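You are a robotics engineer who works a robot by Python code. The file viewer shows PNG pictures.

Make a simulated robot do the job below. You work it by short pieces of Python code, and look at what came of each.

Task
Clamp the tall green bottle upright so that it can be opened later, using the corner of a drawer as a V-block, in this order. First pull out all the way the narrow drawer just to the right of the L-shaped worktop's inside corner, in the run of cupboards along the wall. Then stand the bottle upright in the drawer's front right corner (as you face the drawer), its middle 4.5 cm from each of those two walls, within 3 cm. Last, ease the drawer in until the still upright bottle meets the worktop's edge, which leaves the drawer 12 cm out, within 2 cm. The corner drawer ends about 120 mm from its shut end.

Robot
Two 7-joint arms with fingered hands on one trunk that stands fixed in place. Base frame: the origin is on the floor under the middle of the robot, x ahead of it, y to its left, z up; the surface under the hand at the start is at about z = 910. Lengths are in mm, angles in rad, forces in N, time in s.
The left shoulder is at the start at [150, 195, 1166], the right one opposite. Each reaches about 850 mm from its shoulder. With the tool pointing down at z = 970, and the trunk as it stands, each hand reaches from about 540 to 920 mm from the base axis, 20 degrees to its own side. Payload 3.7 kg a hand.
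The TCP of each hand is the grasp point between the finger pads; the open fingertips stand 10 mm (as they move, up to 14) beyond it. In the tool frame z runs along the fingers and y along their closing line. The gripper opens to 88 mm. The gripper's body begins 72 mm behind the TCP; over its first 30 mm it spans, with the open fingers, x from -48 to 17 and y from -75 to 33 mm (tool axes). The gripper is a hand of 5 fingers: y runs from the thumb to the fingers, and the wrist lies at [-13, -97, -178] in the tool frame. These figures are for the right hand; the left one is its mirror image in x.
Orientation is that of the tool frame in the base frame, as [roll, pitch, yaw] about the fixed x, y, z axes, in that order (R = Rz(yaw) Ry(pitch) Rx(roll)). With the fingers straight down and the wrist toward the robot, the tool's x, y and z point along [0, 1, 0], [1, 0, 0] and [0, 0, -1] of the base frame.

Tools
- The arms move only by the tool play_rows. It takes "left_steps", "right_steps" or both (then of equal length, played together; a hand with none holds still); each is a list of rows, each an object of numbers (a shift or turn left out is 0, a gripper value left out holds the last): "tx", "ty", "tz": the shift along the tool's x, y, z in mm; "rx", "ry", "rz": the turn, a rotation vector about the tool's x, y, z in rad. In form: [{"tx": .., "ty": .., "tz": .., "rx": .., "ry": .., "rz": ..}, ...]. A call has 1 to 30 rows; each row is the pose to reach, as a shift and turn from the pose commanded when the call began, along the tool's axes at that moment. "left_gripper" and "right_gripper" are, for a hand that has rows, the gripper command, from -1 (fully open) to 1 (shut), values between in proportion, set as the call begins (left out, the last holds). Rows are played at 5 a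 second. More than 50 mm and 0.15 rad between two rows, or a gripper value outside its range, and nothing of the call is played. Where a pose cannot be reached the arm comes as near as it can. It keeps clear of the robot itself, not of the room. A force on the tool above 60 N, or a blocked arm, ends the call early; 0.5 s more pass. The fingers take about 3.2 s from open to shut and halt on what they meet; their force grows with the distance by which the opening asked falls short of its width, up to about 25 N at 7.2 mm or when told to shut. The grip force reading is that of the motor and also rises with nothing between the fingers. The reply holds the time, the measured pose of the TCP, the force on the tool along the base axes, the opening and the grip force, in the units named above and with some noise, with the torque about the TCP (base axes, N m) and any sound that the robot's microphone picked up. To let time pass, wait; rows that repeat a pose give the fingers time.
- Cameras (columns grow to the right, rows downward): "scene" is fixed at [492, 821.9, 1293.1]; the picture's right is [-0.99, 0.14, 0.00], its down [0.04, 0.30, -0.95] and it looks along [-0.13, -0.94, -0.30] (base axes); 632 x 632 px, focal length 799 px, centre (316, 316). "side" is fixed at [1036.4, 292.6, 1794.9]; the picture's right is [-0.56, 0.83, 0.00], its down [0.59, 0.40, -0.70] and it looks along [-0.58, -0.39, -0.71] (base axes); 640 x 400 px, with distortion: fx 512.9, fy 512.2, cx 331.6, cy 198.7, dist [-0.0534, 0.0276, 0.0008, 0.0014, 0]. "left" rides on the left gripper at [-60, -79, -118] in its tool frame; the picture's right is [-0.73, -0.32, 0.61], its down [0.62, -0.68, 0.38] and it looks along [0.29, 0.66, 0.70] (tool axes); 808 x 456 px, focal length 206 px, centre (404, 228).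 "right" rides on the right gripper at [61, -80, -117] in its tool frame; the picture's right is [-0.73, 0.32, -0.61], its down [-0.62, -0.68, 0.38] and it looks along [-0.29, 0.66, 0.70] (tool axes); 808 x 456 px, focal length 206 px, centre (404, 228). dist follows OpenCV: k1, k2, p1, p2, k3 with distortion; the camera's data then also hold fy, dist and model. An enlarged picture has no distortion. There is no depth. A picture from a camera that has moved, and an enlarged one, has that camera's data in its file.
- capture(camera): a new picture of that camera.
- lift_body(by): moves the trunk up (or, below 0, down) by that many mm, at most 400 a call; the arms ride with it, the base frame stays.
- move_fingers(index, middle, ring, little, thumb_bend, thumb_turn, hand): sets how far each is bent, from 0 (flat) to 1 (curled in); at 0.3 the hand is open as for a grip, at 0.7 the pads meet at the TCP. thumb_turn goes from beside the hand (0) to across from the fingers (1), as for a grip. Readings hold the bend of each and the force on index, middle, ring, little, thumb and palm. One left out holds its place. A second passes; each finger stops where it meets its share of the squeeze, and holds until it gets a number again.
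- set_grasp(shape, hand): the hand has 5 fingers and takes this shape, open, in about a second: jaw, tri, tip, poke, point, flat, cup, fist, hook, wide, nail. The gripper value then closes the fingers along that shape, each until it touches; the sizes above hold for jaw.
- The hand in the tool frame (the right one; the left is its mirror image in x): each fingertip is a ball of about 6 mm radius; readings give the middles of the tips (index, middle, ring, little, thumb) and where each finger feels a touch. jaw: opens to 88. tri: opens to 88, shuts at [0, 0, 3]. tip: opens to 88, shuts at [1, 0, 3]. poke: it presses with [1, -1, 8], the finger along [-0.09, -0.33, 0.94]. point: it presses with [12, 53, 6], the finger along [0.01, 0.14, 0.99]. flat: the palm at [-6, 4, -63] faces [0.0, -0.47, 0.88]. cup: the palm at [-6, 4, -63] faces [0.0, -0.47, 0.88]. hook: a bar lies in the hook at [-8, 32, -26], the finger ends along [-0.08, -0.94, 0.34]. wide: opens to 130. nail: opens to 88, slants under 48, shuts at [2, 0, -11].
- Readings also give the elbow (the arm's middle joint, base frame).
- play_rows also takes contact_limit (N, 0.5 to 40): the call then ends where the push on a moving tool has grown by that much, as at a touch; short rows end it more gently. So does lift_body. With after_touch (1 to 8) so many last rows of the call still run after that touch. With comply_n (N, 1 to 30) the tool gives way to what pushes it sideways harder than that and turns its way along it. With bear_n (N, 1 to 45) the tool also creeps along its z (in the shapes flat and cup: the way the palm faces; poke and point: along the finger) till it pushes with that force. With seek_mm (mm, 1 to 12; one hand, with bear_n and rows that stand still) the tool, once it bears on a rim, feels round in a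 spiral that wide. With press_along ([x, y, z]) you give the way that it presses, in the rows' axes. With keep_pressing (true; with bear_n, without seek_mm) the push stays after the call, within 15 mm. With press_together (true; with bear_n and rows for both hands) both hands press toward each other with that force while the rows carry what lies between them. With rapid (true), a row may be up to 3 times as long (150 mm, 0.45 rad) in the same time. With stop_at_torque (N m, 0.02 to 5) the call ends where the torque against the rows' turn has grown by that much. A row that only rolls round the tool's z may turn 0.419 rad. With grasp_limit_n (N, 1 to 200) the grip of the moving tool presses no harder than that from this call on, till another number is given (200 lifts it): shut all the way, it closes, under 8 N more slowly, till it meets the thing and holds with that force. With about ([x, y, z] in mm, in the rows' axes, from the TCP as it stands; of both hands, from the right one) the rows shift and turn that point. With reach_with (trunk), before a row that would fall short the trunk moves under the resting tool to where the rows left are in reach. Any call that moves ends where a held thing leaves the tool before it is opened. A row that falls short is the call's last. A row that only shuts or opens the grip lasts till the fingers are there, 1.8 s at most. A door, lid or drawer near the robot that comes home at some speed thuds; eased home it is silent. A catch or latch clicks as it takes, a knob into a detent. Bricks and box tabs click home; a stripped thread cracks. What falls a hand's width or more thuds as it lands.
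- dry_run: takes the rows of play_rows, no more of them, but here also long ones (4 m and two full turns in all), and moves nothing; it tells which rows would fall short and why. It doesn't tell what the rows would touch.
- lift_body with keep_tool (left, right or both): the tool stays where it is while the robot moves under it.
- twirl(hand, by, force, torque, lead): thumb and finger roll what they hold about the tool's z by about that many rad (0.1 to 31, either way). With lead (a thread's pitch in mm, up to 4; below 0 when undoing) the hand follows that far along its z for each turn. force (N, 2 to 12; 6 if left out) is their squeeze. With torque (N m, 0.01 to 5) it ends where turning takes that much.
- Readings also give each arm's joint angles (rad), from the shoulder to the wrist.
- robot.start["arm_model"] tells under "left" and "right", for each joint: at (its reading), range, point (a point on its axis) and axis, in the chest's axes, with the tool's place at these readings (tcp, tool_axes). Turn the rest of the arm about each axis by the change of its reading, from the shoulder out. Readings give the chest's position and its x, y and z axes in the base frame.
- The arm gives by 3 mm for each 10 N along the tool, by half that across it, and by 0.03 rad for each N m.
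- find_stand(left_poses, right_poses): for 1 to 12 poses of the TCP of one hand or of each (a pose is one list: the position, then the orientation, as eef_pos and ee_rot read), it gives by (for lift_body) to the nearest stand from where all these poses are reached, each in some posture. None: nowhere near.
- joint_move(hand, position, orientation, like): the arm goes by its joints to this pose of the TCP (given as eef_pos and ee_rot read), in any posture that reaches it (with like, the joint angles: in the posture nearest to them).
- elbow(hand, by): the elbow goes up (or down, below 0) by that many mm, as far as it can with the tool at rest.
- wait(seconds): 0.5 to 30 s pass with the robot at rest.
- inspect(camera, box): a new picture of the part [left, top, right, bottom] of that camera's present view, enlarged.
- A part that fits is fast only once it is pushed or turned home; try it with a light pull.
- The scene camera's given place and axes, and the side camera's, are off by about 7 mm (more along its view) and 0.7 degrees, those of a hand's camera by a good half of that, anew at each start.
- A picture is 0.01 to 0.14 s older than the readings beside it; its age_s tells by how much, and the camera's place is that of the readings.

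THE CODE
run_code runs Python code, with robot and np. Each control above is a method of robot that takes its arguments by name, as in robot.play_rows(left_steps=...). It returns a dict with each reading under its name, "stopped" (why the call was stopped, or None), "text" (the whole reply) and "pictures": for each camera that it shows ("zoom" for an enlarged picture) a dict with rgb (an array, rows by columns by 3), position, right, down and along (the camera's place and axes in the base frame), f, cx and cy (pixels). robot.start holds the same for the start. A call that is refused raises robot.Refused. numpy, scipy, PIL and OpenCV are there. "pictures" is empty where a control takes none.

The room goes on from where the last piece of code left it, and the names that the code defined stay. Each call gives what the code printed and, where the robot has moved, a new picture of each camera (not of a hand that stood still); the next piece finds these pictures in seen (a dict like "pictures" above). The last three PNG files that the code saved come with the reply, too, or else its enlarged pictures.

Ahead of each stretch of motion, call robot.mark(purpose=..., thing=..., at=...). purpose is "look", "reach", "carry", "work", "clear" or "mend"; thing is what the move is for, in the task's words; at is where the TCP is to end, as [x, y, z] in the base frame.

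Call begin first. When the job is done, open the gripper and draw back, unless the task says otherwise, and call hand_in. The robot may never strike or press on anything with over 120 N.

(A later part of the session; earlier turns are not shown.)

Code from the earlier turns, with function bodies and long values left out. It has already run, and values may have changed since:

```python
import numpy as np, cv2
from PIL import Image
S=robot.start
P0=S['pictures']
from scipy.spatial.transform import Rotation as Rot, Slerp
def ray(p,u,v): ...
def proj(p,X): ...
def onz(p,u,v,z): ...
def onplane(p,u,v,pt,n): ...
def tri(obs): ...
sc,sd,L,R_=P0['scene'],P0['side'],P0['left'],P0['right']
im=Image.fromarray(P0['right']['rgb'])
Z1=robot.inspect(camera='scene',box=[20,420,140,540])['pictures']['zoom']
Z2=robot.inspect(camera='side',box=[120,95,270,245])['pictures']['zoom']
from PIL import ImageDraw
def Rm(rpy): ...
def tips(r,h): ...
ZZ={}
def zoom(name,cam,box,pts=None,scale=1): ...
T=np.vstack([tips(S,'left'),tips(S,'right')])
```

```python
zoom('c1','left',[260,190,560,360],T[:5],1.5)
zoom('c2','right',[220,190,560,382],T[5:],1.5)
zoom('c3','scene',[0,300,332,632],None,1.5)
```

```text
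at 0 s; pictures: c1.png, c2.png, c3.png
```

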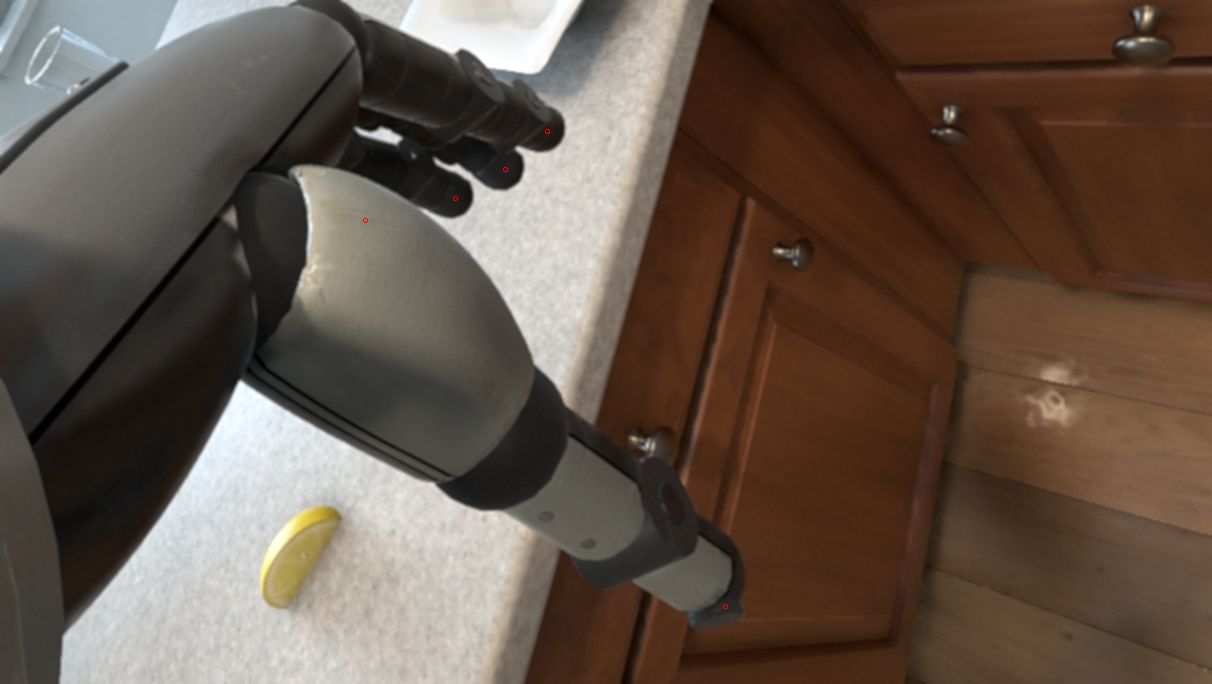

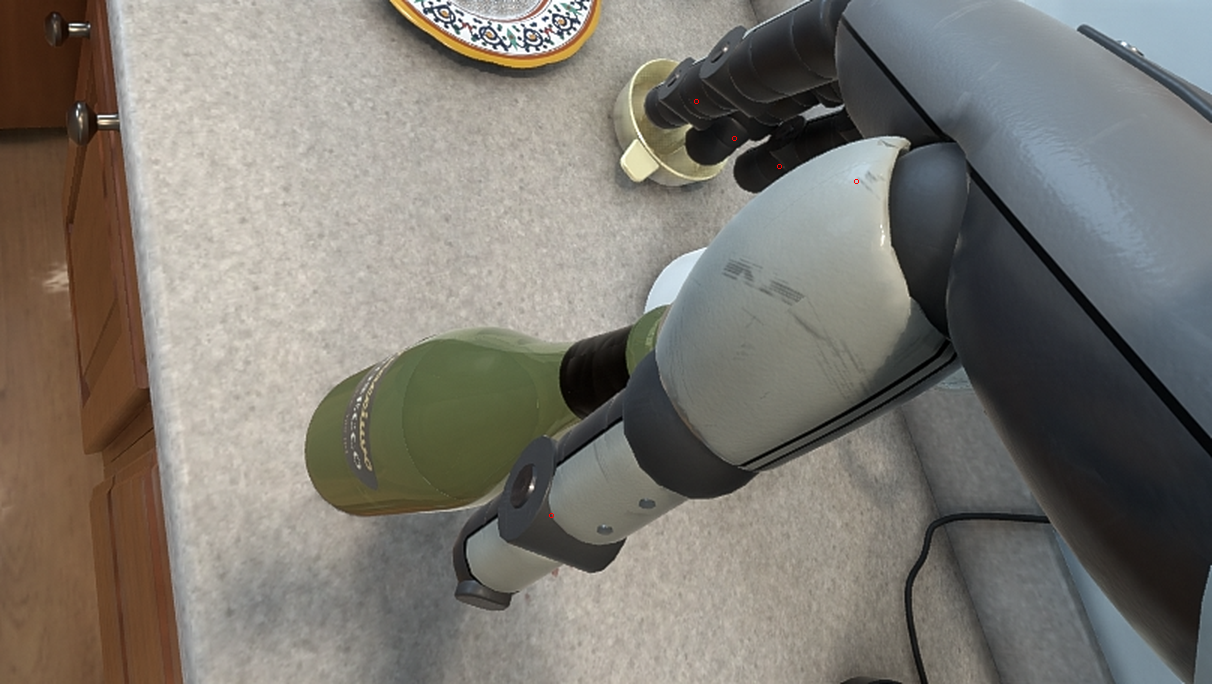

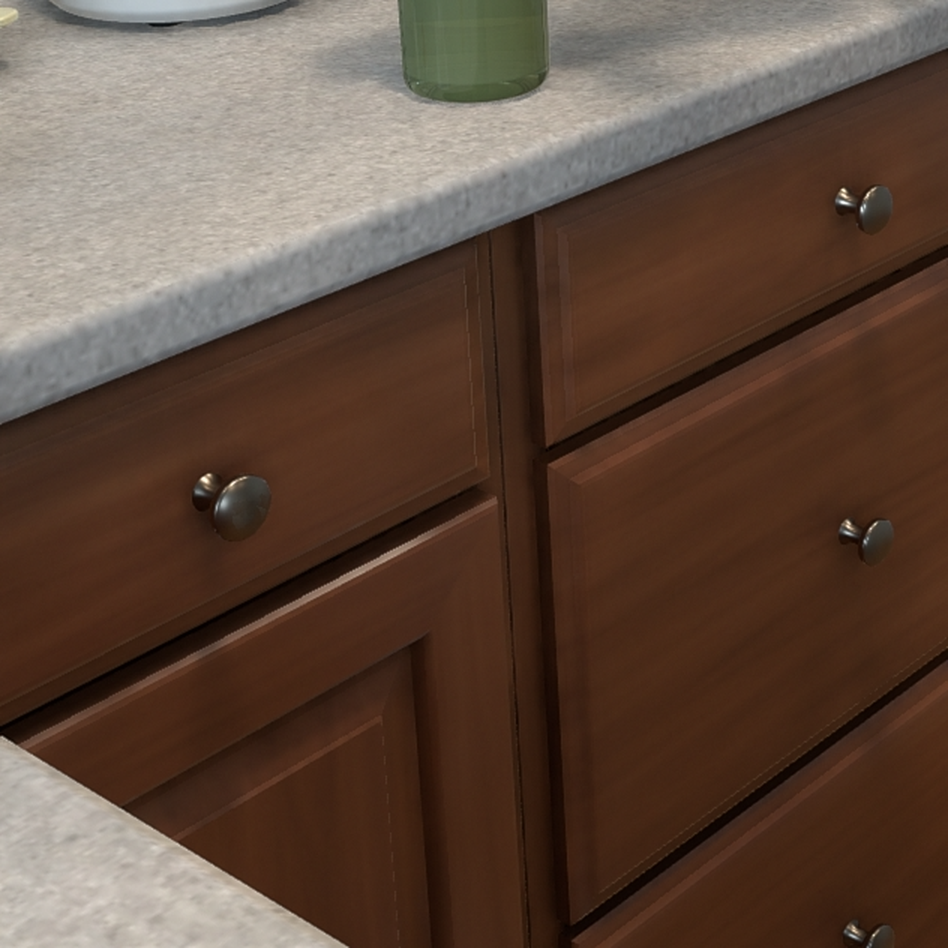

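```python
from scipy.optimize import least_squares
Z1['cam']='scene';Z2['cam']='side';ZZ['z1']=Z1;ZZ['z2']=Z2
for k in P0: P0[k]['cam']=k; ZZ[k+'0']=P0[k]
SC={'a1':1.5,'a2':1.5,'a3':1.5,'b1':1.5,'b2':1.5,'b3':1.5,'c1':1.5,'c2':1.5,'c3':1.5,'z1':1,'z2':1,'left0':2,'right0':2,'side0':2,'scene0':2}
known=[('a1',214,308,T[5],1),('a1',243,783,T[3],1),('a1',243,868,T[2],1),
('a2',256,362,T[0],1.5),('a2',322,400,T[1],1.5),('a2',386,420,T[2],1.5),('a2',467,378,T[3],1.5),
('a3',387,464,T[5],1),('a3',688,232,T[9],1),('a3',335,453,T[6],1.5),
('c1',543,128,T[0],1),('c1',501,166,T[1],1),('c1',450,194,T[2],1),('c1',712,590,T[4],2),
('c2',667,106,T[5],1),('c2',708,143,T[6],1),('c2',756,170,T[7],1),('c2',486,572,T[9],2)]
feat={'K1':[('z1',338,304),('b1',936,321),('b2',573,602),('b3',483,440)],
'K2':[('b1',570,485),('b2',540,480)],
'K3':[('c3',874,209),('z2',455,243),('right0',532,905)],
'K4':[('c3',876,541),('z2',478,379),('right0',507,843),('left0',1570,577)],
'K5':[('c3',880,944),('b3',483,135),('right0',491,798)],
'K6':[('b2',283,321),('c1',800,254)],
'corner':[('b1',126,226),('b2',567,120)],
'red':[('left0',882,160),('b2',1168,135)],
'dr_br':[('c3',489,478),('left0',1302,403),('c2',84,452)],
}
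cams=['scene','side','left','right']
CORR={c:np.zeros(6) for c in cams}
def cor(p,c=None,cam=None):
    cam=cam or p['cam']; c=CORR[cam] if c is None else c
    A=np.array([p['right'],p['down'],p['along']]).T
    A2=A@Rot.from_rotvec(c[3:]).as_matrix()
    q=dict(p);q['position']=p['position']+A@c[:3];q['right'],q['down'],q['along']=A2.T
    return q
def bundle(extra=None):
    names=list(feat)
    x0=np.concatenate([np.zeros(24)]+[tri([(ZZ[n],u/SC[n],v/SC[n]) for n,u,v in feat[f]])[0] for f in names])
    def res(x,verbose=False):
        C={c:x[6*i:6*i+6] for i,c in enumerate(cams)}; r=[]
        for c in cams:
            s=1 if c in('scene','side') else .6
            r+=list(C[c][:3]/(np.array([5,5,8])*s))+list(C[c][3:]/(0.009*s))
        def e(n,u,v,X):
            p=cor(ZZ[n],C[ZZ[n]['cam']]);o,d=ray(p,u/SC[n],v/SC[n]);w=X-o;dist=w@d;w=w-d*dist
            a=np.cross(d,p['down']);a/=np.linalg.norm(a);b=np.cross(d,a)
            return np.array([w@a,w@b]),dist
        for n,u,v,X,s in known:
            ee,_=e(n,u,v,X); r+=list(ee/s)
            if verbose: print('known',n,ee)
        F={f:x[24+3*i:27+3*i] for i,f in enumerate(names)}
        for f in names:
            for n,u,v in feat[f]:
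                ee,dist=e(n,u,v,F[f]); s=np.hypot(0.7,1.5*dist/(ZZ[n]['f']*SC[n]))*(2.5 if f.startswith('dr') else 1); r+=list(ee/s)
                if verbose: print(f,n,ee)
        r+=[(F['K1'][2]-F['K3'][2])/1.5]+list((F['K3']-F['K4'])[:2])+list((F['K3']-F['K5'])[:2])
        t=(F['K3']-F['K1'])[:2];t/=np.linalg.norm(t); w=(F['K2']-F['K1'])[:2]; r+=[t[0]*w[1]-t[1]*w[0]]
        return np.array(r)
    s=least_squares(res,x0,loss='soft_l1',x_scale='jac')
    res(s.x,True)
    for i,c in enumerate(cams): CORR[c]=s.x[6*i:6*i+6]
    return {f:s.x[24+3*i:27+3*i] for i,f in enumerate(names)}
F=bundle();print(CORR);print(F)
```

```text
known a1 [0.146 0.988]
known a1 [-0.449 -0.507]
known a1 [ 0.64  -0.318]
known a2 [-1.297  0.164]
known a2 [-0.396  0.812]
known a2 [-0.002  0.19 ]
known a2 [ 0.224 -0.892]
known a3 [-0.102 -0.314]
known a3 [ 0.533 -0.07 ]
known a3 [-0.605  1.355]
known c1 [ 0.093 -0.291]
known c1 [0.05  0.169]
known c1 [-0.469  0.091]
known c1 [0.47  0.383]
known c2 [-0.035  0.343]
known c2 [-0.125 -0.141]
known c2 [-0.057 -0.473]
known c2 [-1.267  1.744]
K1 z1 [-0.286  0.287]
K1 b1 [-0.01 -0.45]
K1 b2 [0.173 0.55 ]
K1 b3 [ 0.386 -0.201]
K2 b1 [0.13  0.081]
K2 b2 [-0.107 -0.313]
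K3 c3 [ 0.612 -0.001]
K3 z2 [ 0.008 -1.085]
K3 right0 [ 1.253 -2.077]
K4 c3 [-0.037 -0.37 ]
K4 z2 [-0.533  0.02 ]
K4 right0 [0.271 0.308]
K4 left0 [-96.148  70.652]
K5 c3 [ 0.067 -0.288]
K5 b3 [-0.02   0.276]
K5 right0 [0.492 0.614]
K6 b2 [-0.15   0.406]
K6 c1 [-0.324 -0.248]
corner b1 [0.206 0.137]
corner b2 [ 0.13  -0.526]
red left0 [0.955 0.65 ]
red b2 [ 0.095 -0.233]
dr_br c3 [-3.023  0.019]
dr_br left0 [-1.27  -4.717]
dr_br c2 [-32.381  38.819]
{'scene': array([-0.459,  1.297, -0.045,  0.014, -0.007,  0.004]), 'side': array([  1.228,   2.782, -13.259,  -0.012,  -0.001,   0.003]), 'left': array([ 0.302,  0.261, -4.479, -0.002,  0.006, -0.009]), 'right': array([ 7.26 , -1.417,  9.493, -0.002,  0.001,  0.004])}
{'K1': array([ 664.24 , -133.286,  799.284]), 'K2': array([766.319, -30.457, 664.143]), 'K3': array([ 336.592, -462.889,  799.6  ]), 'K4': array([ 336.696, -462.778,  574.74 ]), 'K5': array([ 336.717, -462.922,  272.26 ]), 'K6': array([756.576, 121.742, 667.062]), 'corner': array([849.018,  36.397, 874.762]), 'red': array([1113.789, -181.067,  964.903]), 'dr_br': array([ 559.84 , -273.458,  733.786])}
at 0 s; pictures: none, as the robot has not moved
```

```python
feat['K4']=feat['K4'][:3]; feat['K3'].append(('left0',1570,577)); feat['dr_br']=feat['dr_br'][:2]
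import io,contextlib
with contextlib.redirect_stdout(io.StringIO()) as f_: F=bundle()
print([l for l in f_.getvalue().split('\n') if l.startswith(('K3','dr','K1'))])
print(CORR);print(F)
t=(F['K3']-F['K2']);t[2]=0;t/=np.linalg.norm(t);print(t,np.degrees(np.arctan2(-t[1],-t[0])))
U=t.copy()  # to the right as you face the drawer
N=np.cross(U,[0,0,1.]) # outward
print(U,N)
K=F['K1'].copy()
def W(u,n,z): return np.array([K[0],K[1],0])+u*U+n*N+np.array([0,0,z])
def D(X): d=np.array(X)-[K[0],K[1],0]; return np.array([d@U,d@N,d[2]])
def C(n): return cor(ZZ[n])
def ob(n,u,v): return (C(n),u/SC[n],v/SC[n])
for f in F: print(f,D(F[f]))
print('knob base',D(tri([ob('z1',279,276),ob('b1',944,254)])[0]))
print('knob dia',np.linalg.norm(K-sc['position'])*125/4208.8*0.93, np.linalg.norm(K-sd['position'])*106/1.5/ZZ['b3']['f'])
for nm,pp in [('z1',[(352,243),(326,366)]),('b1',[(877,322),(996,320)]),('b3',[(480,387),(489,493)])]:
    print(nm,[D(onplane(*ob(nm,*q),K,N)) for q in pp] if nm!='b3' else [D(onz(*ob(nm,*q),K[2])) for q in pp])
print('knob profile',[D(onz(*ob('b3',*q),K[2])) for q in [(511,440),(454,446),(440,428),(442,466)]])
print('robot',D([0,0,0]),'Lsh',D([150,195,1166]),'Rsh',D([150,-195,1166]))
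print('L',D(S['left_eef_pos']),'R',D(S['right_eef_pos']))
pl=W(0,-26,0)
for nm,q in [('b1',(385,212)),('b1',(478,348)),('b1',(1200,138)),('c3',(489,478)),('c3',(478,240)),('c3',(0,460)),('c3',(0,722))]:
    print('front',nm,q,D(onplane(*ob(nm,*q),pl,N)))
print('cap',tri([ob('a1',285,473),ob('a3',263,507)]))
SC.update(d1=1.5,d2=1.5,d3=1.5)
zoom('d1','scene',[50,110,280,340],None,1.5)
zoom('d2','left',[608,0,808,113],None,1.5)
```

```text
['K1 z1 [-0.387  0.226]', 'K1 b1 [ 0.047 -0.555]', 'K1 b2 [-0.009  0.652]', 'K1 b3 [ 0.383 -0.171]', 'K3 c3 [ 0.54 -0.36]', 'K3 z2 [-0.154 -1.459]', 'K3 right0 [ 1.201 -1.35 ]', 'K3 left0 [-170.307  129.021]', 'dr_br c3 [0.264 0.071]', 'dr_br left0 [-0.84  -1.221]']
{'scene': array([-0.461,  1.391,  0.303,  0.014, -0.007,  0.004]), 'side': array([  1.111,   2.844, -13.196,  -0.012,  -0.001,   0.003]), 'left': array([ 0.375, -0.068, -5.095, -0.003,  0.006, -0.01 ]), 'right': array([ 7.22 , -1.447,  9.099, -0.002,  0.001,  0.004])}
{'K1': array([ 664.157, -133.263,  799.36 ]), 'K2': array([766.333, -30.32 , 663.676]), 'K3': array([ 336.737, -462.449,  799.504]), 'K4': array([ 336.846, -462.558,  575.476]), 'K5': array([ 336.877, -462.501,  272.971]), 'K6': array([756.456, 122.099, 666.513]), 'corner': array([849.175,  36.764, 874.43 ]), 'red': array([1115.219, -180.81 ,  964.01 ]), 'dr_br': array([ 563.434, -277.121,  732.262])}
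[-0.705 -0.709  0.   ] 45.16838736968758
[-0.705 -0.709  0.   ] [-0.709  0.705  0.   ]
K1 [  0.     0.   799.36]
K2 [-145.042    0.116  663.676]
K3 [464.292   0.116 799.504]
K4 [464.293  -0.038 575.476]
K5 [464.23   -0.02  272.971]
K6 [-246.171  114.581  666.513]
corner [-251.023  -11.337  874.43 ]
red [-284.291 -353.406  964.01 ]
dr_br [173.033 -29.992 732.262]
knob base [ -0.078 -23.886 799.278]
knob dia 30.076828574891376 32.29556703427979
z1 [array([  5.169,  -0.   , 813.386]), array([ -5.625,   0.   , 784.699])]
b1 [array([-15.127,  -0.   , 801.013]), array([ 15.1 ,  -0.  , 800.05])]
b3 [array([ 17.764,   1.441, 799.36 ]), array([-17.297,   0.243, 799.36 ])]
knob profile [array([ -1.527,   8.499, 799.36 ]), array([ -0.102,  -8.189, 799.36 ]), array([  6.606, -11.635, 799.36 ]), array([ -5.874, -12.318, 799.36 ])]
robot [373.74  564.962   0.   ] Lsh [ 129.696  596.065 1166.   ] Rsh [ 406.277  321.105 1166.   ]
L [ -23.038  258.608 1181.3  ] R [ 237.921  -42.137 1266.5  ]
front b1 (385, 212) [-162.424  -26.     846.174]
front b1 (478, 348) [-163.785  -26.     740.947]
front b1 (1200, 138) [ 60.443 -26.    848.433]
front c3 (489, 478) [169.849 -26.    734.754]
front c3 (478, 240) [172.606 -26.    866.808]
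front c3 (0, 460) [-96.325 -26.    854.345]
front c3 (0, 722) [-111.775  -26.     737.223]
cap (array([ 563.69 , -391.613, 1218.287]), [0.9, 0.9])
at 0 s; pictures: d1.png, d2.png
```

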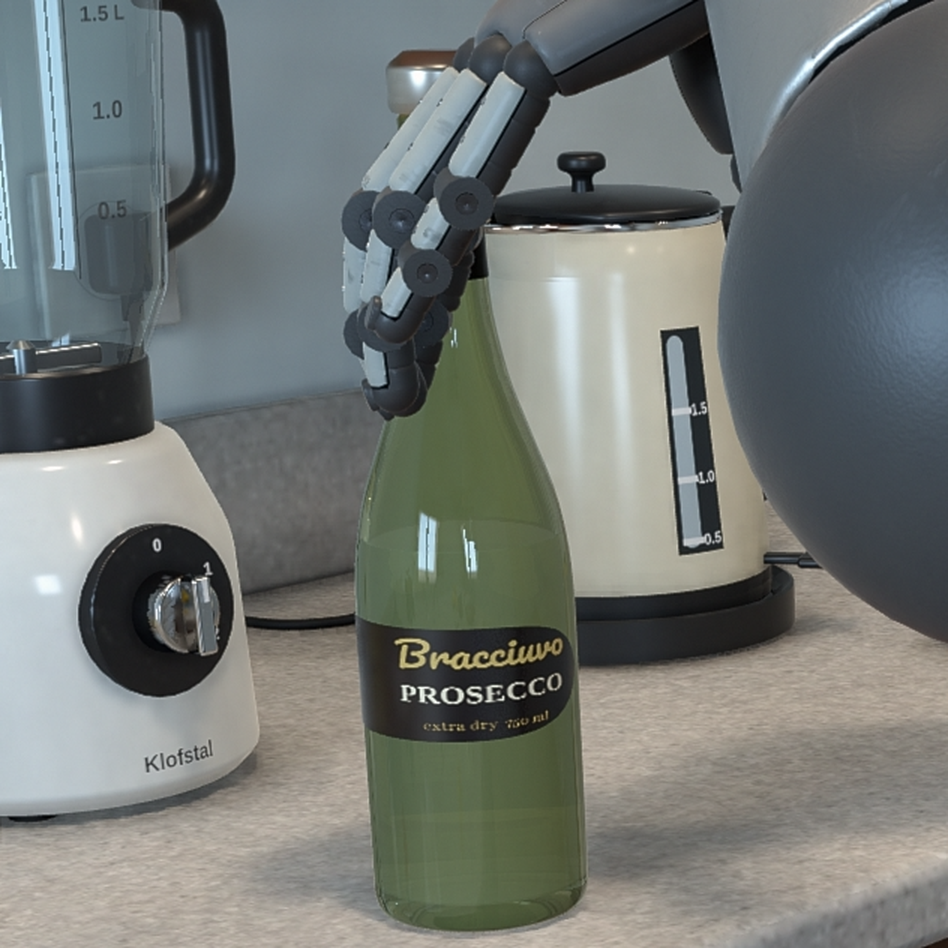

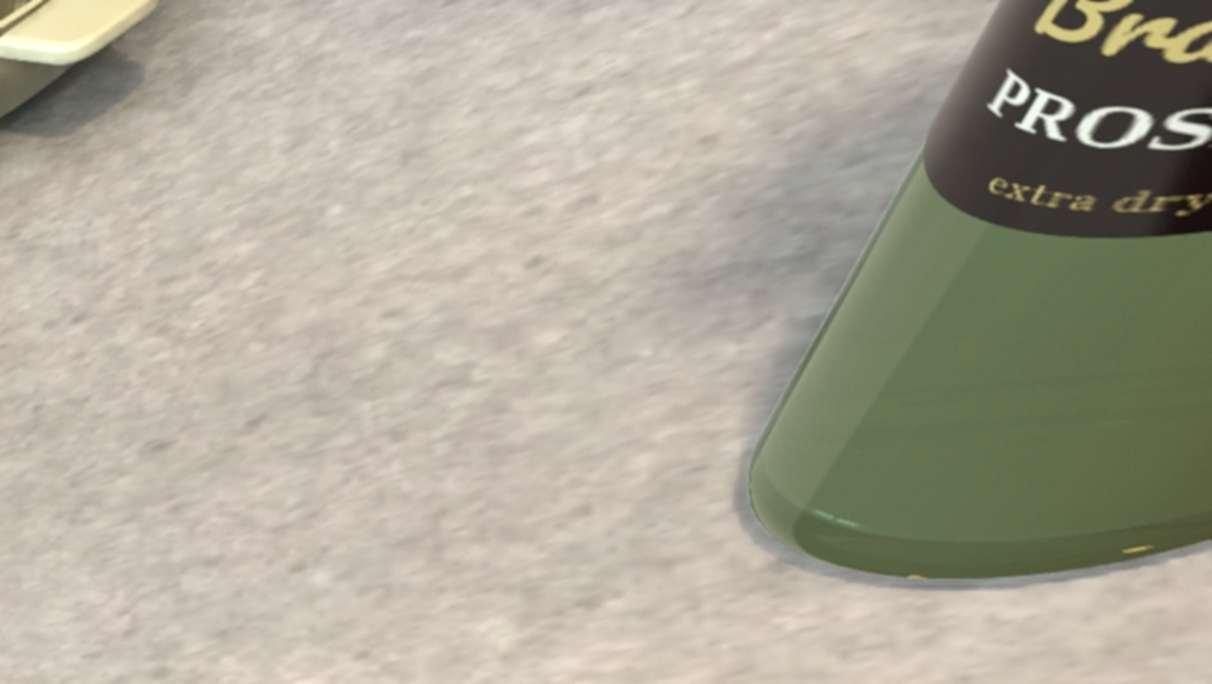

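```python
feat['K3']=feat['K3'][:3]; feat['K5'].append(('left0',1570,577))
with contextlib.redirect_stdout(io.StringIO()) as f_: F=bundle()
print([l for l in f_.getvalue().split('\n') if l.startswith(('K5','K1'))],F['K1'])
K=F['K1'].copy()
def sil(o_,c):
    o,d=ray(*o_); h=d[:2]/np.linalg.norm(d[:2]); w=np.array(c[:2])-o[:2]
    s=(w@h)/np.linalg.norm(d[:2]); return h[0]*w[1]-h[1]*w[0], o[2]+s*d[2]
ed=[('d1',357,620),('d1',573,620),('d1',373,860),('d1',586,860),('z2',270,295),('z2',372,290),('d2',850,280),('d2',780,410),('c2',420,511),('c2',350,377)]
s=least_squares(lambda x:[abs(sil(ob(*e),x[:2])[0])-x[2] for e in ed],[563,-391,40]);print(s.x,s.fun)
B=np.array([*s.x[:2],910.]);print(D(B))
for e in [('d1',567,540),('d1',553,485),('d1',530,430),('d1',510,380),('d1',495,330),('d1',487,280),('d1',484,235),('d1',388,70),('d1',389,105),('d1',396,120),('d1',400,52),('z2',246,92),('z2',283,85),('z2',256,132),('z2',295,124),('z2',239,82),('z2',283,72),('a3',182,495),('a3',346,520),('a3',357,565)]:
    print(e,np.round(sil(ob(*e),B),1))
o,d=ray(*ob('d1',482,931)); 
for r in (34,37,40):
    s_=(np.linalg.norm(B[:2]-o[:2])-r)/np.linalg.norm(d[:2]); print('base z',o[2]+s_*d[2])
print('blender',D(onz(*ob('side0',135,455),910)),D(tri([ob('d1',205,612),ob('z2',92,283)])[0]))
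print('blender lid',D(tri([ob('scene0',88,158),ob('side0',3,190)])[0]))
print('kettle lid',D(tri([ob('d1',582,158),ob('side0',113,132)])[0]))
print('edge',[D(onz(*ob('b3',*q),897)) for q in [(381,0),(411,280),(443,590)]],[D(onz(*ob('z2',*q),897)) for q in [(414,10),(440,235),(458,380)]])
print('other edge',[D(onz(*ob('side0',*q),905)) for q in [(885,798),(1275,714)]])
print('upper cab', [D(onplane(*ob('right0',*q),W(0,-320,0),N)) for q in [(1152,221),(1203,211),(1330,420)]])
print('upper cab', [D(onplane(*ob('scene0',*q),W(0,-320,0),N)) for q in [(0,15),(330,35)]])
```

```text
['K1 z1 [-0.378  0.115]', 'K1 b1 [-0.16   0.283]', 'K1 b2 [0.167 0.571]', 'K1 b3 [-0.    -0.295]', 'K5 c3 [ 0.122 -0.187]', 'K5 b3 [0.133 0.234]', 'K5 right0 [-0.411  0.125]', 'K5 left0 [ 0.344 -3.709]'] [ 663.641 -132.558  799.823]
[ 562.782 -393.622   39.897] [-0.254 -0.982  0.104 -0.74   0.507  2.081  0.541  0.093  0.134 -1.483]
[ 256.249 -112.53   910.   ]
('d1', 567, 540) [  38.2 1051.7]
('d1', 553, 485) [  34.2 1072.4]
('d1', 530, 430) [  26.9 1093. ]
('d1', 510, 380) [  20.7 1111.5]
('d1', 495, 330) [  16.4 1129.8]
('d1', 487, 280) [  14.5 1147.8]
('d1', 484, 235) [  14.4 1163.9]
('d1', 388, 70) [ -15.6 1222.1]
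('d1', 389, 105) [ -16.1 1210.1]
('d1', 396, 120) [ -14.  1204.9]
('d1', 400, 52) [ -11.1 1228.3]
('z2', 246, 92) [ -12.3 1186.4]
('z2', 283, 85) [  14.6 1185.2]
('z2', 256, 132) [ -13.6 1148.7]
('z2', 295, 124) [  15.6 1147.6]
('z2', 239, 82) [ -15.  1196.5]
('z2', 283, 72) [  17.  1196.6]
('a3', 182, 495) [ -15.4 1225.5]
('a3', 346, 520) [  17.8 1209.5]
('a3', 357, 565) [  17.6 1196.7]
base z 912.674204393908
base z 913.6333367899906
base z 914.5924691860731
blender [ 300.876 -417.051  910.   ] [ 275.38  -292.762  998.129]
blender lid [ 272.877 -391.155 1290.88 ]
kettle lid [ 610.148 -404.004 1152.443]
edge [array([ 92.582, -10.406, 897.   ]), array([ -3.001, -10.736, 897.   ]), array([-96.359, -11.366, 897.   ])] [array([761.868, -11.683, 897.   ]), array([379.729, -10.606, 897.   ]), array([194.408,  -9.019, 897.   ])]
other edge [array([-250.848,  299.304,  905.   ]), array([-251.292,  689.161,  905.   ])]
upper cab [array([  99.912, -320.   , 1390.616]), array([ 113.318, -320.   , 1412.005]), array([ 257.105, -320.   , 1406.487])]
upper cab [array([ 158.923, -320.   , 1389.528]), array([ 480.561, -320.   , 1392.046])]
at 0 s; pictures: none, as the robot has not moved
```

```python
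AM=S['arm_model']
CH=[np.array(S['chest position']),np.array(S['chest axes']).T]
def rv(a,t):
    Kx=np.array([[0,-a[2],a[1]],[a[2],0,-a[0]],[-a[1],a[0],0]]);return np.eye(3)+np.sin(t)*Kx+(1-np.cos(t))*Kx@Kx
MM={h:dict(p=np.array(AM[h]['point']),a=np.array(AM[h]['axis'])/np.linalg.norm(AM[h]['axis'],axis=1)[:,None],q0=np.array(AM[h]['at']),r=np.array(AM[h]['range']),tcp=np.array(AM[h]['tcp']),ax=np.array(AM[h]['tool_axes']).T) for h in AM}
def fk(h,q,ch=None):
    ch=ch or CH;m=MM[h];R=ch[1].copy();t=ch[0].copy();ps=[];axs=[]
    for i in range(7):
        ps.append(R@m['p'][i]+t);axs.append(R@m['a'][i])
        Ri=rv(m['a'][i],q[i]-m['q0'][i]); t=t+R@(m['p'][i]-Ri@m['p'][i]);R=R@Ri
    return R@m['tcp']+t,R@m['ax'],np.array(ps),np.array(axs)
def ik(h,p,R,q,ch=None,it=60,center=0.0):
    q=np.array(q,float);r=MM[h]['r'];mid=r.mean(1);hw=(r[:,1]-r[:,0])/2
    for k in range(it):
        p1,R1,ps,ax=fk(h,q,ch)
        e=np.r_[(p-p1)/300,Rot.from_matrix(R@R1.T).as_rotvec()]
        if np.linalg.norm(e)<1e-4 and (center==0 or k>it-15): break
        J=np.vstack([np.cross(ax,p1-ps).T/300,ax.T])
        Ji=J.T@np.linalg.inv(J@J.T+1e-3*np.eye(6));dq=Ji@e
        if center and k<it-15: dq+=(np.eye(7)-Ji@J)@(-center*((q-mid)/hw)**5)
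        dq*=min(1,0.4/np.abs(dq).max());q=np.clip(q+dq,r[:,0],r[:,1])
    return q,np.linalg.norm(e)
def margin(h,q): r=MM[h]['r'];return np.minimum(q-r[:,0],r[:,1]-q)
qL=np.array(S['left_joint angles']);qR=np.array(S['right_joint angles'])
print(fk('left',qL)[0],fk('left',qL)[2]);print(fk('right',qR)[2])
Zv=np.array([0,0,1.])
def knobR(pitch,roll,yaw=0):
    # z into the drawer, pitched down; roll 0: fingers above, thumb below
    z=-N*np.cos(pitch)-Zv*np.sin(pitch); y=Zv*np.cos(pitch)-N*np.sin(pitch); x=np.cross(y,z)
    return rv(Zv,yaw)@np.array([x,y,z]).T@rv(Zv,roll)
rng=np.random.default_rng(0)
for pitch in (0,20,40):
  for roll in (0,45,90,135,180,-135,-90,-45):
    R=knobR(np.radians(pitch),np.radians(roll))
    # continuous from the start posture
    q=qL.copy();p0=np.array(S['left_eef_pos']);sl=Slerp([0,1],Rot.from_matrix([Rm(S['left_ee_rot']),R]));worst=0
    for s in np.linspace(0,1,9)[1:]:
        q,e=ik('left',p0+(W(0,60,800)-p0)*s,sl(s).as_matrix(),q,it=30,center=0.3);worst=max(worst,e)
    out=[]
    for n in (-12,100,200,300,400,500):
        q,e=ik('left',W(0,n,800),R,q,it=40,center=0.3);out.append('%5.2f(%d)'%(margin('left',q).min(),margin('left',q).argmin()+1) if e<0.005 else '   X(%d) '%(margin('left',q).argmin()+1))
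    print(pitch,roll,'path err %.2f'%worst,*out)
```

```text
[ 497.892   65.499 1183.592] [[ 150.207  124.604 1167.168]
 [ 150.193  194.604 1167.168]
 [ 232.623  249.214 1180.928]
 [ 436.231  355.24  1230.703]
 [ 442.947  266.423 1281.992]
 [ 400.976   77.816 1361.452]
 [ 434.037   77.968 1317.503]]
[[ 150.257 -125.396 1167.168]
 [ 150.271 -195.396 1167.168]
 [ 194.356 -285.015 1168.819]
 [ 311.937 -486.263 1197.392]
 [ 361.469 -456.525 1282.389]
 [ 429.762 -344.425 1444.942]
 [ 462.874 -344.485 1400.995]]
0 0 path err 0.00    X(7)     X(2)     X(2)     X(2)     X(2)     X(2) 
0 45 path err 0.00  0.27(7)  0.57(3)  0.57(3)  0.45(5)  0.30(5)  0.16(5)
0 90 path err 0.00  0.49(2)  0.82(2)  0.84(4)  0.68(4)  0.61(4)  0.64(4)
0 135 path err 0.00  0.69(2)  0.74(3)  0.56(4)  0.39(4)  0.32(4)  0.36(4)
0 180 path err 0.00  0.11(2)  0.21(2)  0.30(2)  0.21(4)  0.14(4)  0.17(4)
0 -135 path err 0.00  0.05(2)  0.18(2)  0.30(2)  0.27(4)  0.20(4)  0.23(4)
0 -90 path err 0.14  0.06(2)  0.40(2)  0.65(2)  0.52(4)  0.45(4)  0.49(4)
0 -45 path err 0.25    X(7)     X(7)     X(7)     X(7)     X(7)     X(6) 
20 0 path err 0.00  0.19(7)  0.37(7)  0.41(7)  0.38(7)  0.31(7)  0.24(7)
20 45 path err 0.00  0.47(2)  0.77(2)  0.81(4)  0.65(4)  0.60(4)  0.64(4)
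20 90 path err 0.00  0.65(2)  0.96(4)  0.68(4)  0.50(4)  0.42(4)  0.44(4)
20 135 path err 0.00  0.28(3)  0.25(3)  0.22(3)  0.22(3)    X(3)     X(3) 
20 180 path err 0.00  0.06(2)  0.14(2)  0.23(2)  0.13(4)    X(4)     X(4) 
20 -135 path err 0.00  0.13(2)  0.25(2)  0.34(2)  0.14(4)  0.01(4)  0.02(4)
20 -90 path err 0.00  0.22(2)  0.34(2)  0.40(2)  0.31(4)  0.23(4)  0.26(4)
20 -45 path err 0.00  0.22(7)  0.33(7)  0.28(7)  0.15(7)  0.00(7)    X(7) 
40 0 path err 0.00  0.55(2)  0.79(4)  0.55(4)  0.41(4)  0.36(4)  0.42(4)
40 45 path err 0.00  0.68(2)  0.89(4)  0.63(4)  0.46(4)  0.39(4)  0.42(4)
40 90 path err 0.00  0.59(2)  0.86(3)  0.63(4)  0.42(4)  0.29(4)  0.28(4)
40 135 path err 0.00  0.46(7)  0.70(7)  0.57(4)  0.30(4)  0.12(4)  0.05(4)
40 180 path err 0.00  0.01(2)  0.07(2)  0.07(6)  0.01(6)    X(4)     X(4) 
40 -135 path err 0.00  0.12(2)  0.22(2)  0.29(2)  0.12(4)    X(4)     X(4) 
40 -90 path err 0.00  0.28(2)  0.43(2)  0.39(4)  0.17(4)  0.05(4)  0.05(4)
40 -45 path err 0.00  0.45(2)  0.66(2)  0.46(4)  0.29(4)  0.22(4)  0.27(4)
at 0 s; pictures: none, as the robot has not moved
```

```python
def knobR2(roll,tilt): return knobR(0,np.radians(roll))@rv(np.array([0,1.,0]),-np.radians(tilt))
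CMD={h:[np.array(S[h+'_eef_pos'],float),Rm(S[h+'_ee_rot'])] for h in ('left','right')}
def rows(h,poses):
    p0,R0=CMD[h];out=[]
    for p,R in poses:
        t=R0.T@(np.array(p)-p0);r=Rot.from_matrix(R0.T@R).as_rotvec()
        out.append(dict(zip(['tx','ty','tz','rx','ry','rz'],map(float,np.r_[t,r]))))
    return out
from math import comb
def bez(cp,s): n=len(cp)-1;return sum(comb(n,i)*s**i*(1-s)**(n-i)*np.array(c,float) for i,c in enumerate(cp))
def path(cp,R0,R1,n,rot_end=1.0):
    ss=np.linspace(0,1,400);pts=np.array([bez(cp,s) for s in ss]);l=np.r_[0,np.cumsum(np.linalg.norm(np.diff(pts,axis=0),axis=1))]
    sl=Slerp([0,1],Rot.from_matrix([R0,R1]));out=[]
    for i in range(1,n+1):
        a=(1-np.cos(np.pi*i/n))/2;b=(1-np.cos(np.pi*min(1,i/n/rot_end)))/2
        out.append((bez(cp,np.interp(a*l[-1],l,ss)),sl(b).as_matrix()))
    return out
def steps(h,poses):
    ps=[CMD[h]]+list(poses)
    return max(np.linalg.norm(a[0]-b[0]) for a,b in zip(ps,ps[1:])),max(Rot.from_matrix(a[1].T@b[1]).magnitude() for a,b in zip(ps,ps[1:]))
for roll,tilt in [(45,0),(45,15),(60,10),(60,20),(75,15)]:
    R=knobR2(roll,tilt);print('---',roll,tilt,'z',R[:,2]@np.array([U,N,Zv]).T)
    pp=path([CMD['left'][0],W(-10,230,850),W(0,0,800)-R[:,2]*60],CMD['left'][1],R,20)
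    q=qL.copy()
    for p,Rr in pp: q,e=ik('left',p,Rr,q,it=20,center=0.1)
    for n in (-9,100,200,300,400,500):
        q,e=ik('left',W(0,n,800),R,q,it=25,center=0.1);ps=fk('left',q)[2]
        print(n,round(e,3),q,'elbow',D(ps[3]).round(),'wrist',D(ps[5]).round())
    r=robot.dry_run(left_steps=rows('left',pp+[(W(0,n,800),R) for n in (-9,100,200,300,400,500)]));print(r['text'],steps('left',pp))
print(r.keys())
```

```text
--- 45 0 z [ 0. -1.  0.]
-9 0.0 [ 1.241 -0.049 -1.985  0.441 -2.163 -1.329  2.703] elbow [-16. 386. 951.] wrist [-77. 169. 740.]
100 0.0 [ 1.277  0.37  -1.994  1.145 -2.168 -1.239  2.383] elbow [-114.  485.  967.] wrist [-77. 278. 740.]
200 0.0 [ 1.24   0.622 -2.028  1.436 -2.248 -1.263  2.263] elbow [-144.  563.  978.] wrist [-77. 378. 740.]
300 0.0 [ 1.171  0.842 -2.061  1.603 -2.375 -1.331  2.208] elbow [-152.  638.  993.] wrist [-77. 478. 740.]
400 0.0 [ 1.065  1.036 -2.073  1.668 -2.524 -1.445  2.188] elbow [-145.  705. 1013.] wrist [-77. 578. 740.]
500 0.0 [ 0.914  1.187 -2.053  1.636 -2.663 -1.613  2.168] elbow [-130.  757. 1034.] wrist [-77. 678. 740.]
left hand would fall short: row 6, 7, 8, 9, 10, 11, 12, 13, 14, 15, 16, 17, 18, 19, 20 (row 6: joint 4 at its end (1 is at the shoulder); short by 23.0 mm and 0.105 rad; another posture of the arm reaches the last pose; with reach_with the robot looks for a place from which the rows are in reach)
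left fingertips at the last pose, as now bent (base frame): [[284.0, 191.0, 832.0], [291.0, 197.0, 843.0], [296.0, 206.0, 853.0], [292.0, 225.0, 861.0], [335.0, 244.0, 766.0]] (np.float64(35.69598330194098), 0.1637654381232244)
--- 45 15 z [ 0.183 -0.966 -0.183]
-9 0.0 [ 1.354 -0.009 -2.119  0.51  -2.216 -1.266  2.94 ] elbow [-42. 381. 977.] wrist [-110.  160.  773.]
100 0.0 [ 1.428  0.381 -2.135  1.18  -2.211 -1.163  2.623] elbow [-134.  471. 1004.] wrist [-110.  269.  773.]
200 0.0 [ 1.417  0.632 -2.176  1.476 -2.29  -1.168  2.49 ] elbow [-165.  549. 1017.] wrist [-110.  369.  773.]
300 0.0 [ 1.371  0.862 -2.219  1.651 -2.428 -1.215  2.428] elbow [-173.  626. 1030.] wrist [-110.  469.  773.]
400 0.0 [ 1.287  1.076 -2.238  1.725 -2.601 -1.309  2.411] elbow [-164.  699. 1047.] wrist [-110.  569.  773.]
500 0.0 [ 1.142  1.255 -2.207  1.702 -2.766 -1.461  2.396] elbow [-144.  757. 1066.] wrist [-110.  669.  773.]
left hand would fall short: row 6, 7, 8, 9, 10, 11, 12, 13, 14, 15, 16, 17, 18 (row 6: joint 4 at its end (1 is at the shoulder); short by 18.0 mm and 0.087 rad; another posture of the arm reaches the last pose; with reach_with the robot looks for a place from which the rows are in reach)
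left fingertips at the last pose, as now bent (base frame): [[283.0, 192.0, 832.0], [292.0, 195.0, 842.0], [300.0, 202.0, 852.0], [301.0, 220.0, 863.0], [335.0, 244.0, 766.0]] (np.float64(35.19021761077263), 0.1645266820331567)
--- 60 10 z [ 0.087 -0.985 -0.15 ]
-9 0.0 [ 1.422  0.074 -2.12   0.725 -2.24  -1.107  2.623] elbow [-72. 391. 996.] wrist [-106.  164.  789.]
100 0.0 [ 1.46   0.422 -2.129  1.279 -2.238 -1.023  2.353] elbow [-144.  479. 1015.] wrist [-106.  273.  789.]
200 0.0 [ 1.441  0.674 -2.167  1.559 -2.316 -1.026  2.23 ] elbow [-171.  559. 1027.] wrist [-106.  373.  789.]
300 0.0 [ 1.393  0.908 -2.213  1.727 -2.457 -1.074  2.177] elbow [-176.  638. 1040.] wrist [-106.  473.  789.]
400 0.0 [ 1.308  1.128 -2.235  1.797 -2.639 -1.174  2.169] elbow [-164.  712. 1059.] wrist [-106.  573.  789.]
500 0.0 [ 1.154  1.313 -2.198  1.769 -2.809 -1.334  2.16 ] elbow [-141.  770. 1080.] wrist [-106.  673.  789.]
left hand would fall short: row 6, 7, 8, 9, 10, 11, 12, 13, 14, 15, 16, 17, 18 (row 6: joint 4 at its end (1 is at the shoulder); short by 18.0 mm and 0.087 rad; another posture of the arm reaches the last pose; with reach_with the robot looks for a place from which the rows are in reach)
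left fingertips at the last pose, as now bent (base frame): [[278.0, 187.0, 821.0], [285.0, 189.0, 833.0], [290.0, 194.0, 846.0], [287.0, 211.0, 858.0], [341.0, 250.0, 776.0]] (np.float64(35.245322115175235), 0.17492565877487246)
--- 60 20 z [ 0.171 -0.94  -0.296]
-9 0.0 [ 1.004  0.004 -0.675  0.75  -0.947  1.088  0.292] elbow [-15. 425. 919.] wrist [-120.  154.  815.]
100 0.0 [ 0.731  0.308 -0.679  1.305 -0.938  0.992  0.433] elbow [-30. 551. 877.] wrist [-120.  263.  815.]
200 0.0 [ 0.51   0.53  -0.607  1.593 -0.873  0.987  0.419] elbow [-31. 651. 880.] wrist [-120.  363.  815.]
300 0.0 [ 0.257  0.727 -0.478  1.77  -0.757  1.035  0.311] elbow [-23. 740. 908.] wrist [-120.  463.  815.]
400 0.0 [-0.046  0.902 -0.306  1.85  -0.603  1.132  0.124] elbow [-13. 814. 959.] wrist [-120.  563.  815.]
500 0.0 [-0.396  1.048 -0.116  1.832 -0.445  1.278 -0.118] elbow [  -9.  862. 1022.] wrist [-120.  663.  815.]
left hand would fall short: row 6, 7, 8, 9, 10, 11, 12, 13, 14, 15, 16 (row 6: joint 4 at its end (1 is at the shoulder); short by 15.0 mm and 0.07 rad; another posture of the arm reaches the last pose; with reach_with the robot looks for a place from which the rows are in reach)
left fingertips at the last pose, as now bent (base frame): [[278.0, 188.0, 821.0], [286.0, 187.0, 833.0], [292.0, 191.0, 845.0], [292.0, 206.0, 859.0], [341.0, 250.0, 776.0]] (np.float64(34.92677340421468), 0.174382362241367)
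--- 75 15 z [ 0.067 -0.966 -0.25 ]
-9 0.0 [ 1.568  0.124 -2.214  0.927 -2.267 -0.884  2.502] elbow [ -99.  389. 1037.] wrist [-109.  160.  831.]
100 0.0 [ 1.598  0.448 -2.206  1.415 -2.254 -0.79   2.24 ] elbow [-161.  476. 1054.] wrist [-109.  269.  831.]
200 0.0 [ 1.584  0.704 -2.245  1.689 -2.327 -0.776  2.111] elbow [-185.  558. 1062.] wrist [-109.  369.  831.]
300 0.0 [ 1.557  0.951 -2.312  1.86  -2.482 -0.813  2.065] elbow [-188.  641. 1074.] wrist [-109.  469.  831.]
400 0.0 [ 1.502  1.2   -2.362  1.935 -2.711 -0.903  2.089] elbow [-169.  723. 1091.] wrist [-109.  569.  831.]
500 0.053 [ 1.458  1.412 -2.436  1.911 -2.862 -1.07   2.092] elbow [-139.  786. 1115.] wrist [-109.  669.  831.]
left hand would fall short: row 6, 7, 8, 9, 10, 11, 12, 13, 14, 15 (row 6: joint 4 at its end (1 is at the shoulder); short by 14.0 mm and 0.07 rad; another posture of the arm reaches the last pose; with reach_with the robot looks for a place from which the rows are in reach)
left fingertips at the last pose, as now bent (base frame): [[276.0, 185.0, 809.0], [281.0, 183.0, 822.0], [284.0, 185.0, 836.0], [280.0, 198.0, 851.0], [344.0, 253.0, 788.0]] (np.float64(34.999282757013745), 0.1855993853253124)
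dict_keys(['stopped', 'text', 'left hand would fall short', 'left fingertips at the last pose, as now bent (base frame)', 'pictures'])
at 0 s; pictures: scene, side
```

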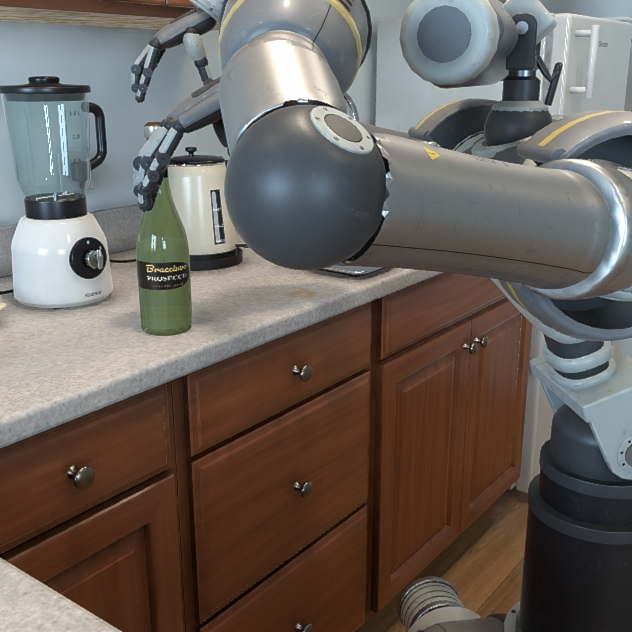

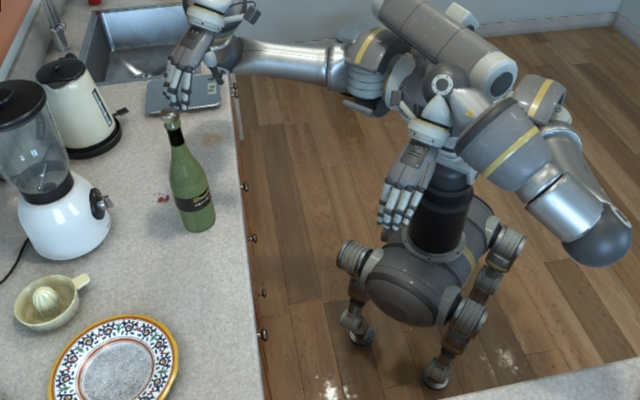

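```python
def sols(h,p,R,n=40,ch=None):
    r=MM[h]['r'];out=[]
    for i in range(n):
        q,e=ik(h,p,R,rng.uniform(r[:,0],r[:,1]),ch=ch,it=70,center=0.3)
        if e<2e-3 and not any(np.abs(q-o).max()<0.3 for o in out): out.append(q)
    return out
RK=knobR2(50,10)
pre=W(0,-9,800)-RK[:,2]*70
for q in sols('left',pre,RK,30): print(q,margin('left',q).min().round(2),D(fk('left',q)[2][3]).round())
qT,e=ik('left',pre,RK,[1.35,0.25,-1.7,1.0,0.5,1.1,-0.5]);print('target',qT,e)
for s in np.linspace(0,1,11):
    p,R,ps,_=fk('left',qL+(qT-qL)*s);print(round(s,1),'tcp',D(p).round(),'wrist',D(ps[5]).round(),'elbow',D(ps[3]).round())
q=qT
for n in (-9,100,200,300,400,500):
    q,e=ik('left',W(0,n,800),RK,q,it=25,center=0.1);ps=fk('left',q)[2]
    print(n,round(e,3),q,'elbow',D(ps[3]).round(),'wrist',D(ps[5]).round())
def topR(yaw): return rv(Zv,np.radians(yaw))@np.array([[0,1,0],[1,0,0],[0,0,-1.]]).T
def sideR(yaw): return rv(Zv,np.radians(yaw))@np.array([[0,0,1],[0,-1,0],[1,0,0.]]).T
for nm,fR in (('top',topR),('side',sideR)):
  for yaw in (-30,0,30,60,90):
    for lab,p in (('pick',np.r_[B[:2],1180]),('place',W(105,300,1020))):
        ss=sols('right',p,fR(yaw),10); ss.sort(key=lambda q:np.abs(q-qR).sum())
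        print(nm,yaw,lab,*[(str(q.round(2)),str(D(fk('right',q)[2][3]).round()),str(D(fk('right',q)[2][5]).round())) for q in ss[:1]])
```

```text
[ 0.664 -0.096 -0.129  1.068  1.871 -1.301 -2.745] 0.26 [ 62. 476. 862.]
[ 0.673 -0.044 -0.223  1.068 -1.172  1.247  0.376] 0.36 [ 50. 484. 862.]
[ 1.43   0.299 -2.103  1.068 -2.185 -1.143  2.561] 0.44 [-120.  447. 1002.]
[ 1.279  0.355 -1.78   1.069  0.627  1.024 -0.45 ] 0.76 [-113.  476.  971.]
[ 0.841  0.242 -0.845  1.069 -0.461  0.984  0.104] 0.64 [-34. 512. 888.]
[ 0.977  0.326 -1.158  1.069 -0.081  0.94  -0.091] 0.73 [-69. 509. 913.]
target [ 1.255  0.359 -1.729  1.069  0.573  1.01  -0.425] 8.537675206872059e-06
0.0 tcp [ -24.  257. 1184.] wrist [  36.  335. 1361.] elbow [-186.  505. 1231.]
0.1 tcp [ -14.  192. 1156.] wrist [   6.  289. 1333.] elbow [-186.  494. 1205.]
0.2 tcp [ -13.  131. 1128.] wrist [ -22.  249. 1293.] elbow [-185.  485. 1179.]
0.3 tcp [ -20.   76. 1097.] wrist [ -49.  214. 1243.] elbow [-182.  477. 1152.]
0.4 tcp [ -31.   32. 1061.] wrist [ -71.  188. 1184.] elbow [-178.  472. 1125.]
0.5 tcp [ -43.    0. 1020.] wrist [ -90.  171. 1119.] elbow [-171.  468. 1097.]
0.6 tcp [-52. -18. 976.] wrist [-103.  164. 1050.] elbow [-163.  467. 1069.]
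0.7 tcp [-54. -21. 931.] wrist [-111.  168.  979.] elbow [-152.  467. 1042.]
0.8 tcp [-47.  -9. 887.] wrist [-115.  181.  909.] elbow [-140.  469. 1016.]
0.9 tcp [-31.  18. 846.] wrist [-114.  203.  842.] elbow [-126.  473.  990.]
1.0 tcp [ -8.  60. 809.] wrist [-110.  233.  780.] elbow [-111.  479.  966.]
-9 0.0 [ 1.245  0.06  -1.684  0.594  0.494  1.136 -0.271] elbow [-46. 404. 957.] wrist [-102.  164.  771.]
100 0.0 [ 1.155  0.467 -1.629  1.21   0.463  0.965 -0.439] elbow [-115.  523.  952.] wrist [-102.  273.  771.]
200 0.0 [ 1.043  0.731 -1.599  1.498  0.411  0.963 -0.515] elbow [-133.  614.  962.] wrist [-102.  373.  771.]
300 0.0 [ 0.912  0.96  -1.579  1.667  0.351  1.046 -0.573] elbow [-133.  693.  986.] wrist [-102.  473.  771.]
400 0.0 [ 0.763  1.157 -1.565  1.737  0.292  1.199 -0.64 ] elbow [-124.  754. 1020.] wrist [-102.  573.  771.]
500 0.0 [ 0.601  1.305 -1.56   1.71   0.241  1.405 -0.73 ] elbow [-113.  794. 1055.] wrist [-102.  673.  771.]
top -30 pick ('[ 2.19  1.32 -1.27  1.96  1.25 -1.78  1.02]', '[ 557.   24. 1205.]', '[ 293.  -22. 1358.]')
top -30 place ('[ 2.51  0.06 -1.78  2.45 -1.5   1.64 -0.32]', '[ 202.  128. 1349.]', '[ 142.  390. 1198.]')
top 0 pick ('[ 2.08  1.4  -1.15  1.89 -1.66  1.55 -2.67]', '[ 579.   35. 1193.]', '[ 333.  -53. 1358.]')
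top 0 place
top 30 pick ('[ 2.58 -0.22  1.74  1.72 -1.61 -1.71 -1.92]', '[ 191.  163. 1368.]', '[ 353.  -99. 1358.]')
top 30 place
top 60 pick ('[ 2.14  1.31 -1.27  1.5  -1.08  1.63  2.44]', '[ 552.   21. 1202.]', '[ 347. -149. 1358.]')
top 60 place
top 90 pick ('[-0.14  2.19  0.42  1.27 -0.37  1.6   1.57]', '[ 510.   49. 1334.]', '[ 316. -190. 1358.]')
top 90 place ('[ 1.83  0.73 -1.35  2.49 -1.61  1.08 -2.93]', '[ 361.  -11. 1150.]', '[ 165.  223. 1198.]')
side -30 pick ('[ 0.83  0.01  0.09  2.33  2.02  1.39 -1.29]', '[283. 187. 886.]', '[ 208.   84. 1167.]')
side -30 place
side 0 pick
side 0 place ('[-0.12 -0.18 -1.17  2.22  1.06  1.46 -0.54]', '[439. 475. 873.]', '[ 162.  494. 1007.]')
side 30 pick ('[ 0.4   0.64  0.64  2.39 -2.47  1.06 -1.38]', '[531. 144. 912.]', '[ 403.   27. 1167.]')
side 30 place
side 60 pick ('[ 0.15  0.96  0.74  2.04  1.72 -0.74  1.13]', '[616. 129. 991.]', '[ 453.  -65. 1167.]')
side 60 place
side 90 pick ('[ 0.68  0.88  0.49  1.59 -1.05  1.37 -2.42]', '[530.  68. 986.]', '[ 451. -169. 1167.]')
side 90 place
at 0 s; pictures: none, as the robot has not moved
```

```python
for nn in (130,160):
    pre=W(-5,nn,805)
    qT,e=ik('left',pre,RK,[1.15,0.6,-1.65,1.35,0.5,0.96,-0.5]);print('target',qT,e)
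    for s in np.linspace(0,1,11):
        p,R,ps,_=fk('left',qL+(qT-qL)*s);tp=np.array([D(p+R@t) for t in np.array(S['left_fingertips'])]);print(round(s,1),'tcp',D(p).round(),'min n tips',tp[:,1].min().round(),'wrist',D(ps[5]).round(),'elbow',D(ps[3]).round())
import inspect as _i
print([m for m in dir(robot) if not m.startswith('_')])
```

```text
target [ 1.159  0.56  -1.661  1.32   0.492  0.964 -0.48 ] 7.232633977723374e-06
0.0 tcp [ -24.  257. 1184.] min n tips 219.0 wrist [  36.  335. 1361.] elbow [-186.  505. 1231.]
0.1 tcp [ -18.  198. 1154.] min n tips 154.0 wrist [   5.  296. 1330.] elbow [-189.  500. 1203.]
0.2 tcp [ -19.  144. 1124.] min n tips 96.0 wrist [ -25.  263. 1289.] elbow [-190.  497. 1174.]
0.3 tcp [ -27.   97. 1092.] min n tips 49.0 wrist [ -52.  236. 1238.] elbow [-189.  497. 1145.]
0.4 tcp [ -39.   60. 1055.] min n tips 13.0 wrist [ -76.  217. 1179.] elbow [-186.  498. 1116.]
0.5 tcp [ -50.   35. 1015.] min n tips -11.0 wrist [ -95.  206. 1114.] elbow [-181.  502. 1088.]
0.6 tcp [-58.  24. 971.] min n tips -19.0 wrist [-108.  206. 1046.] elbow [-174.  507. 1060.]
0.7 tcp [-58.  28. 926.] min n tips -9.0 wrist [-116.  216.  975.] elbow [-165.  515. 1033.]
0.8 tcp [-49.  46. 882.] min n tips 19.0 wrist [-119.  235.  906.] elbow [-155.  524. 1008.]
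0.9 tcp [-31.  80. 841.] min n tips 64.0 wrist [-115.  265.  838.] elbow [-143.  536.  983.]
1.0 tcp [ -5. 130. 805.] min n tips 125.0 wrist [-107.  303.  776.] elbow [-129.  549.  961.]
target [ 1.136  0.639 -1.665  1.408  0.487  0.965 -0.511] 8.000132801423398e-06
0.0 tcp [ -24.  257. 1184.] min n tips 219.0 wrist [  36.  335. 1361.] elbow [-186.  505. 1231.]
0.1 tcp [ -19.  201. 1152.] min n tips 156.0 wrist [   4.  299. 1329.] elbow [-189.  503. 1202.]
0.2 tcp [ -21.  149. 1121.] min n tips 101.0 wrist [ -26.  268. 1286.] elbow [-191.  503. 1173.]
0.3 tcp [ -29.  105. 1088.] min n tips 57.0 wrist [ -54.  243. 1234.] elbow [-191.  504. 1143.]
0.4 tcp [ -41.   71. 1050.] min n tips 24.0 wrist [ -77.  227. 1175.] elbow [-189.  509. 1114.]
0.5 tcp [ -52.   50. 1009.] min n tips 3.0 wrist [ -96.  220. 1110.] elbow [-184.  515. 1086.]
0.6 tcp [-59.  41. 966.] min n tips -1.0 wrist [-110.  222. 1042.] elbow [-178.  523. 1059.]
0.7 tcp [-58.  48. 922.] min n tips 12.0 wrist [-118.  235.  972.] elbow [-170.  533. 1033.]
0.8 tcp [-49.  70. 878.] min n tips 42.0 wrist [-120.  258.  903.] elbow [-160.  546. 1008.]
0.9 tcp [-30. 107. 839.] min n tips 91.0 wrist [-116.  291.  837.] elbow [-148.  560.  986.]
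1.0 tcp [ -5. 160. 805.] min n tips 155.0 wrist [-107.  333.  776.] elbow [-135.  575.  965.]
['Refused', 'start']
at 0 s; pictures: none, as the robot has not moved
```

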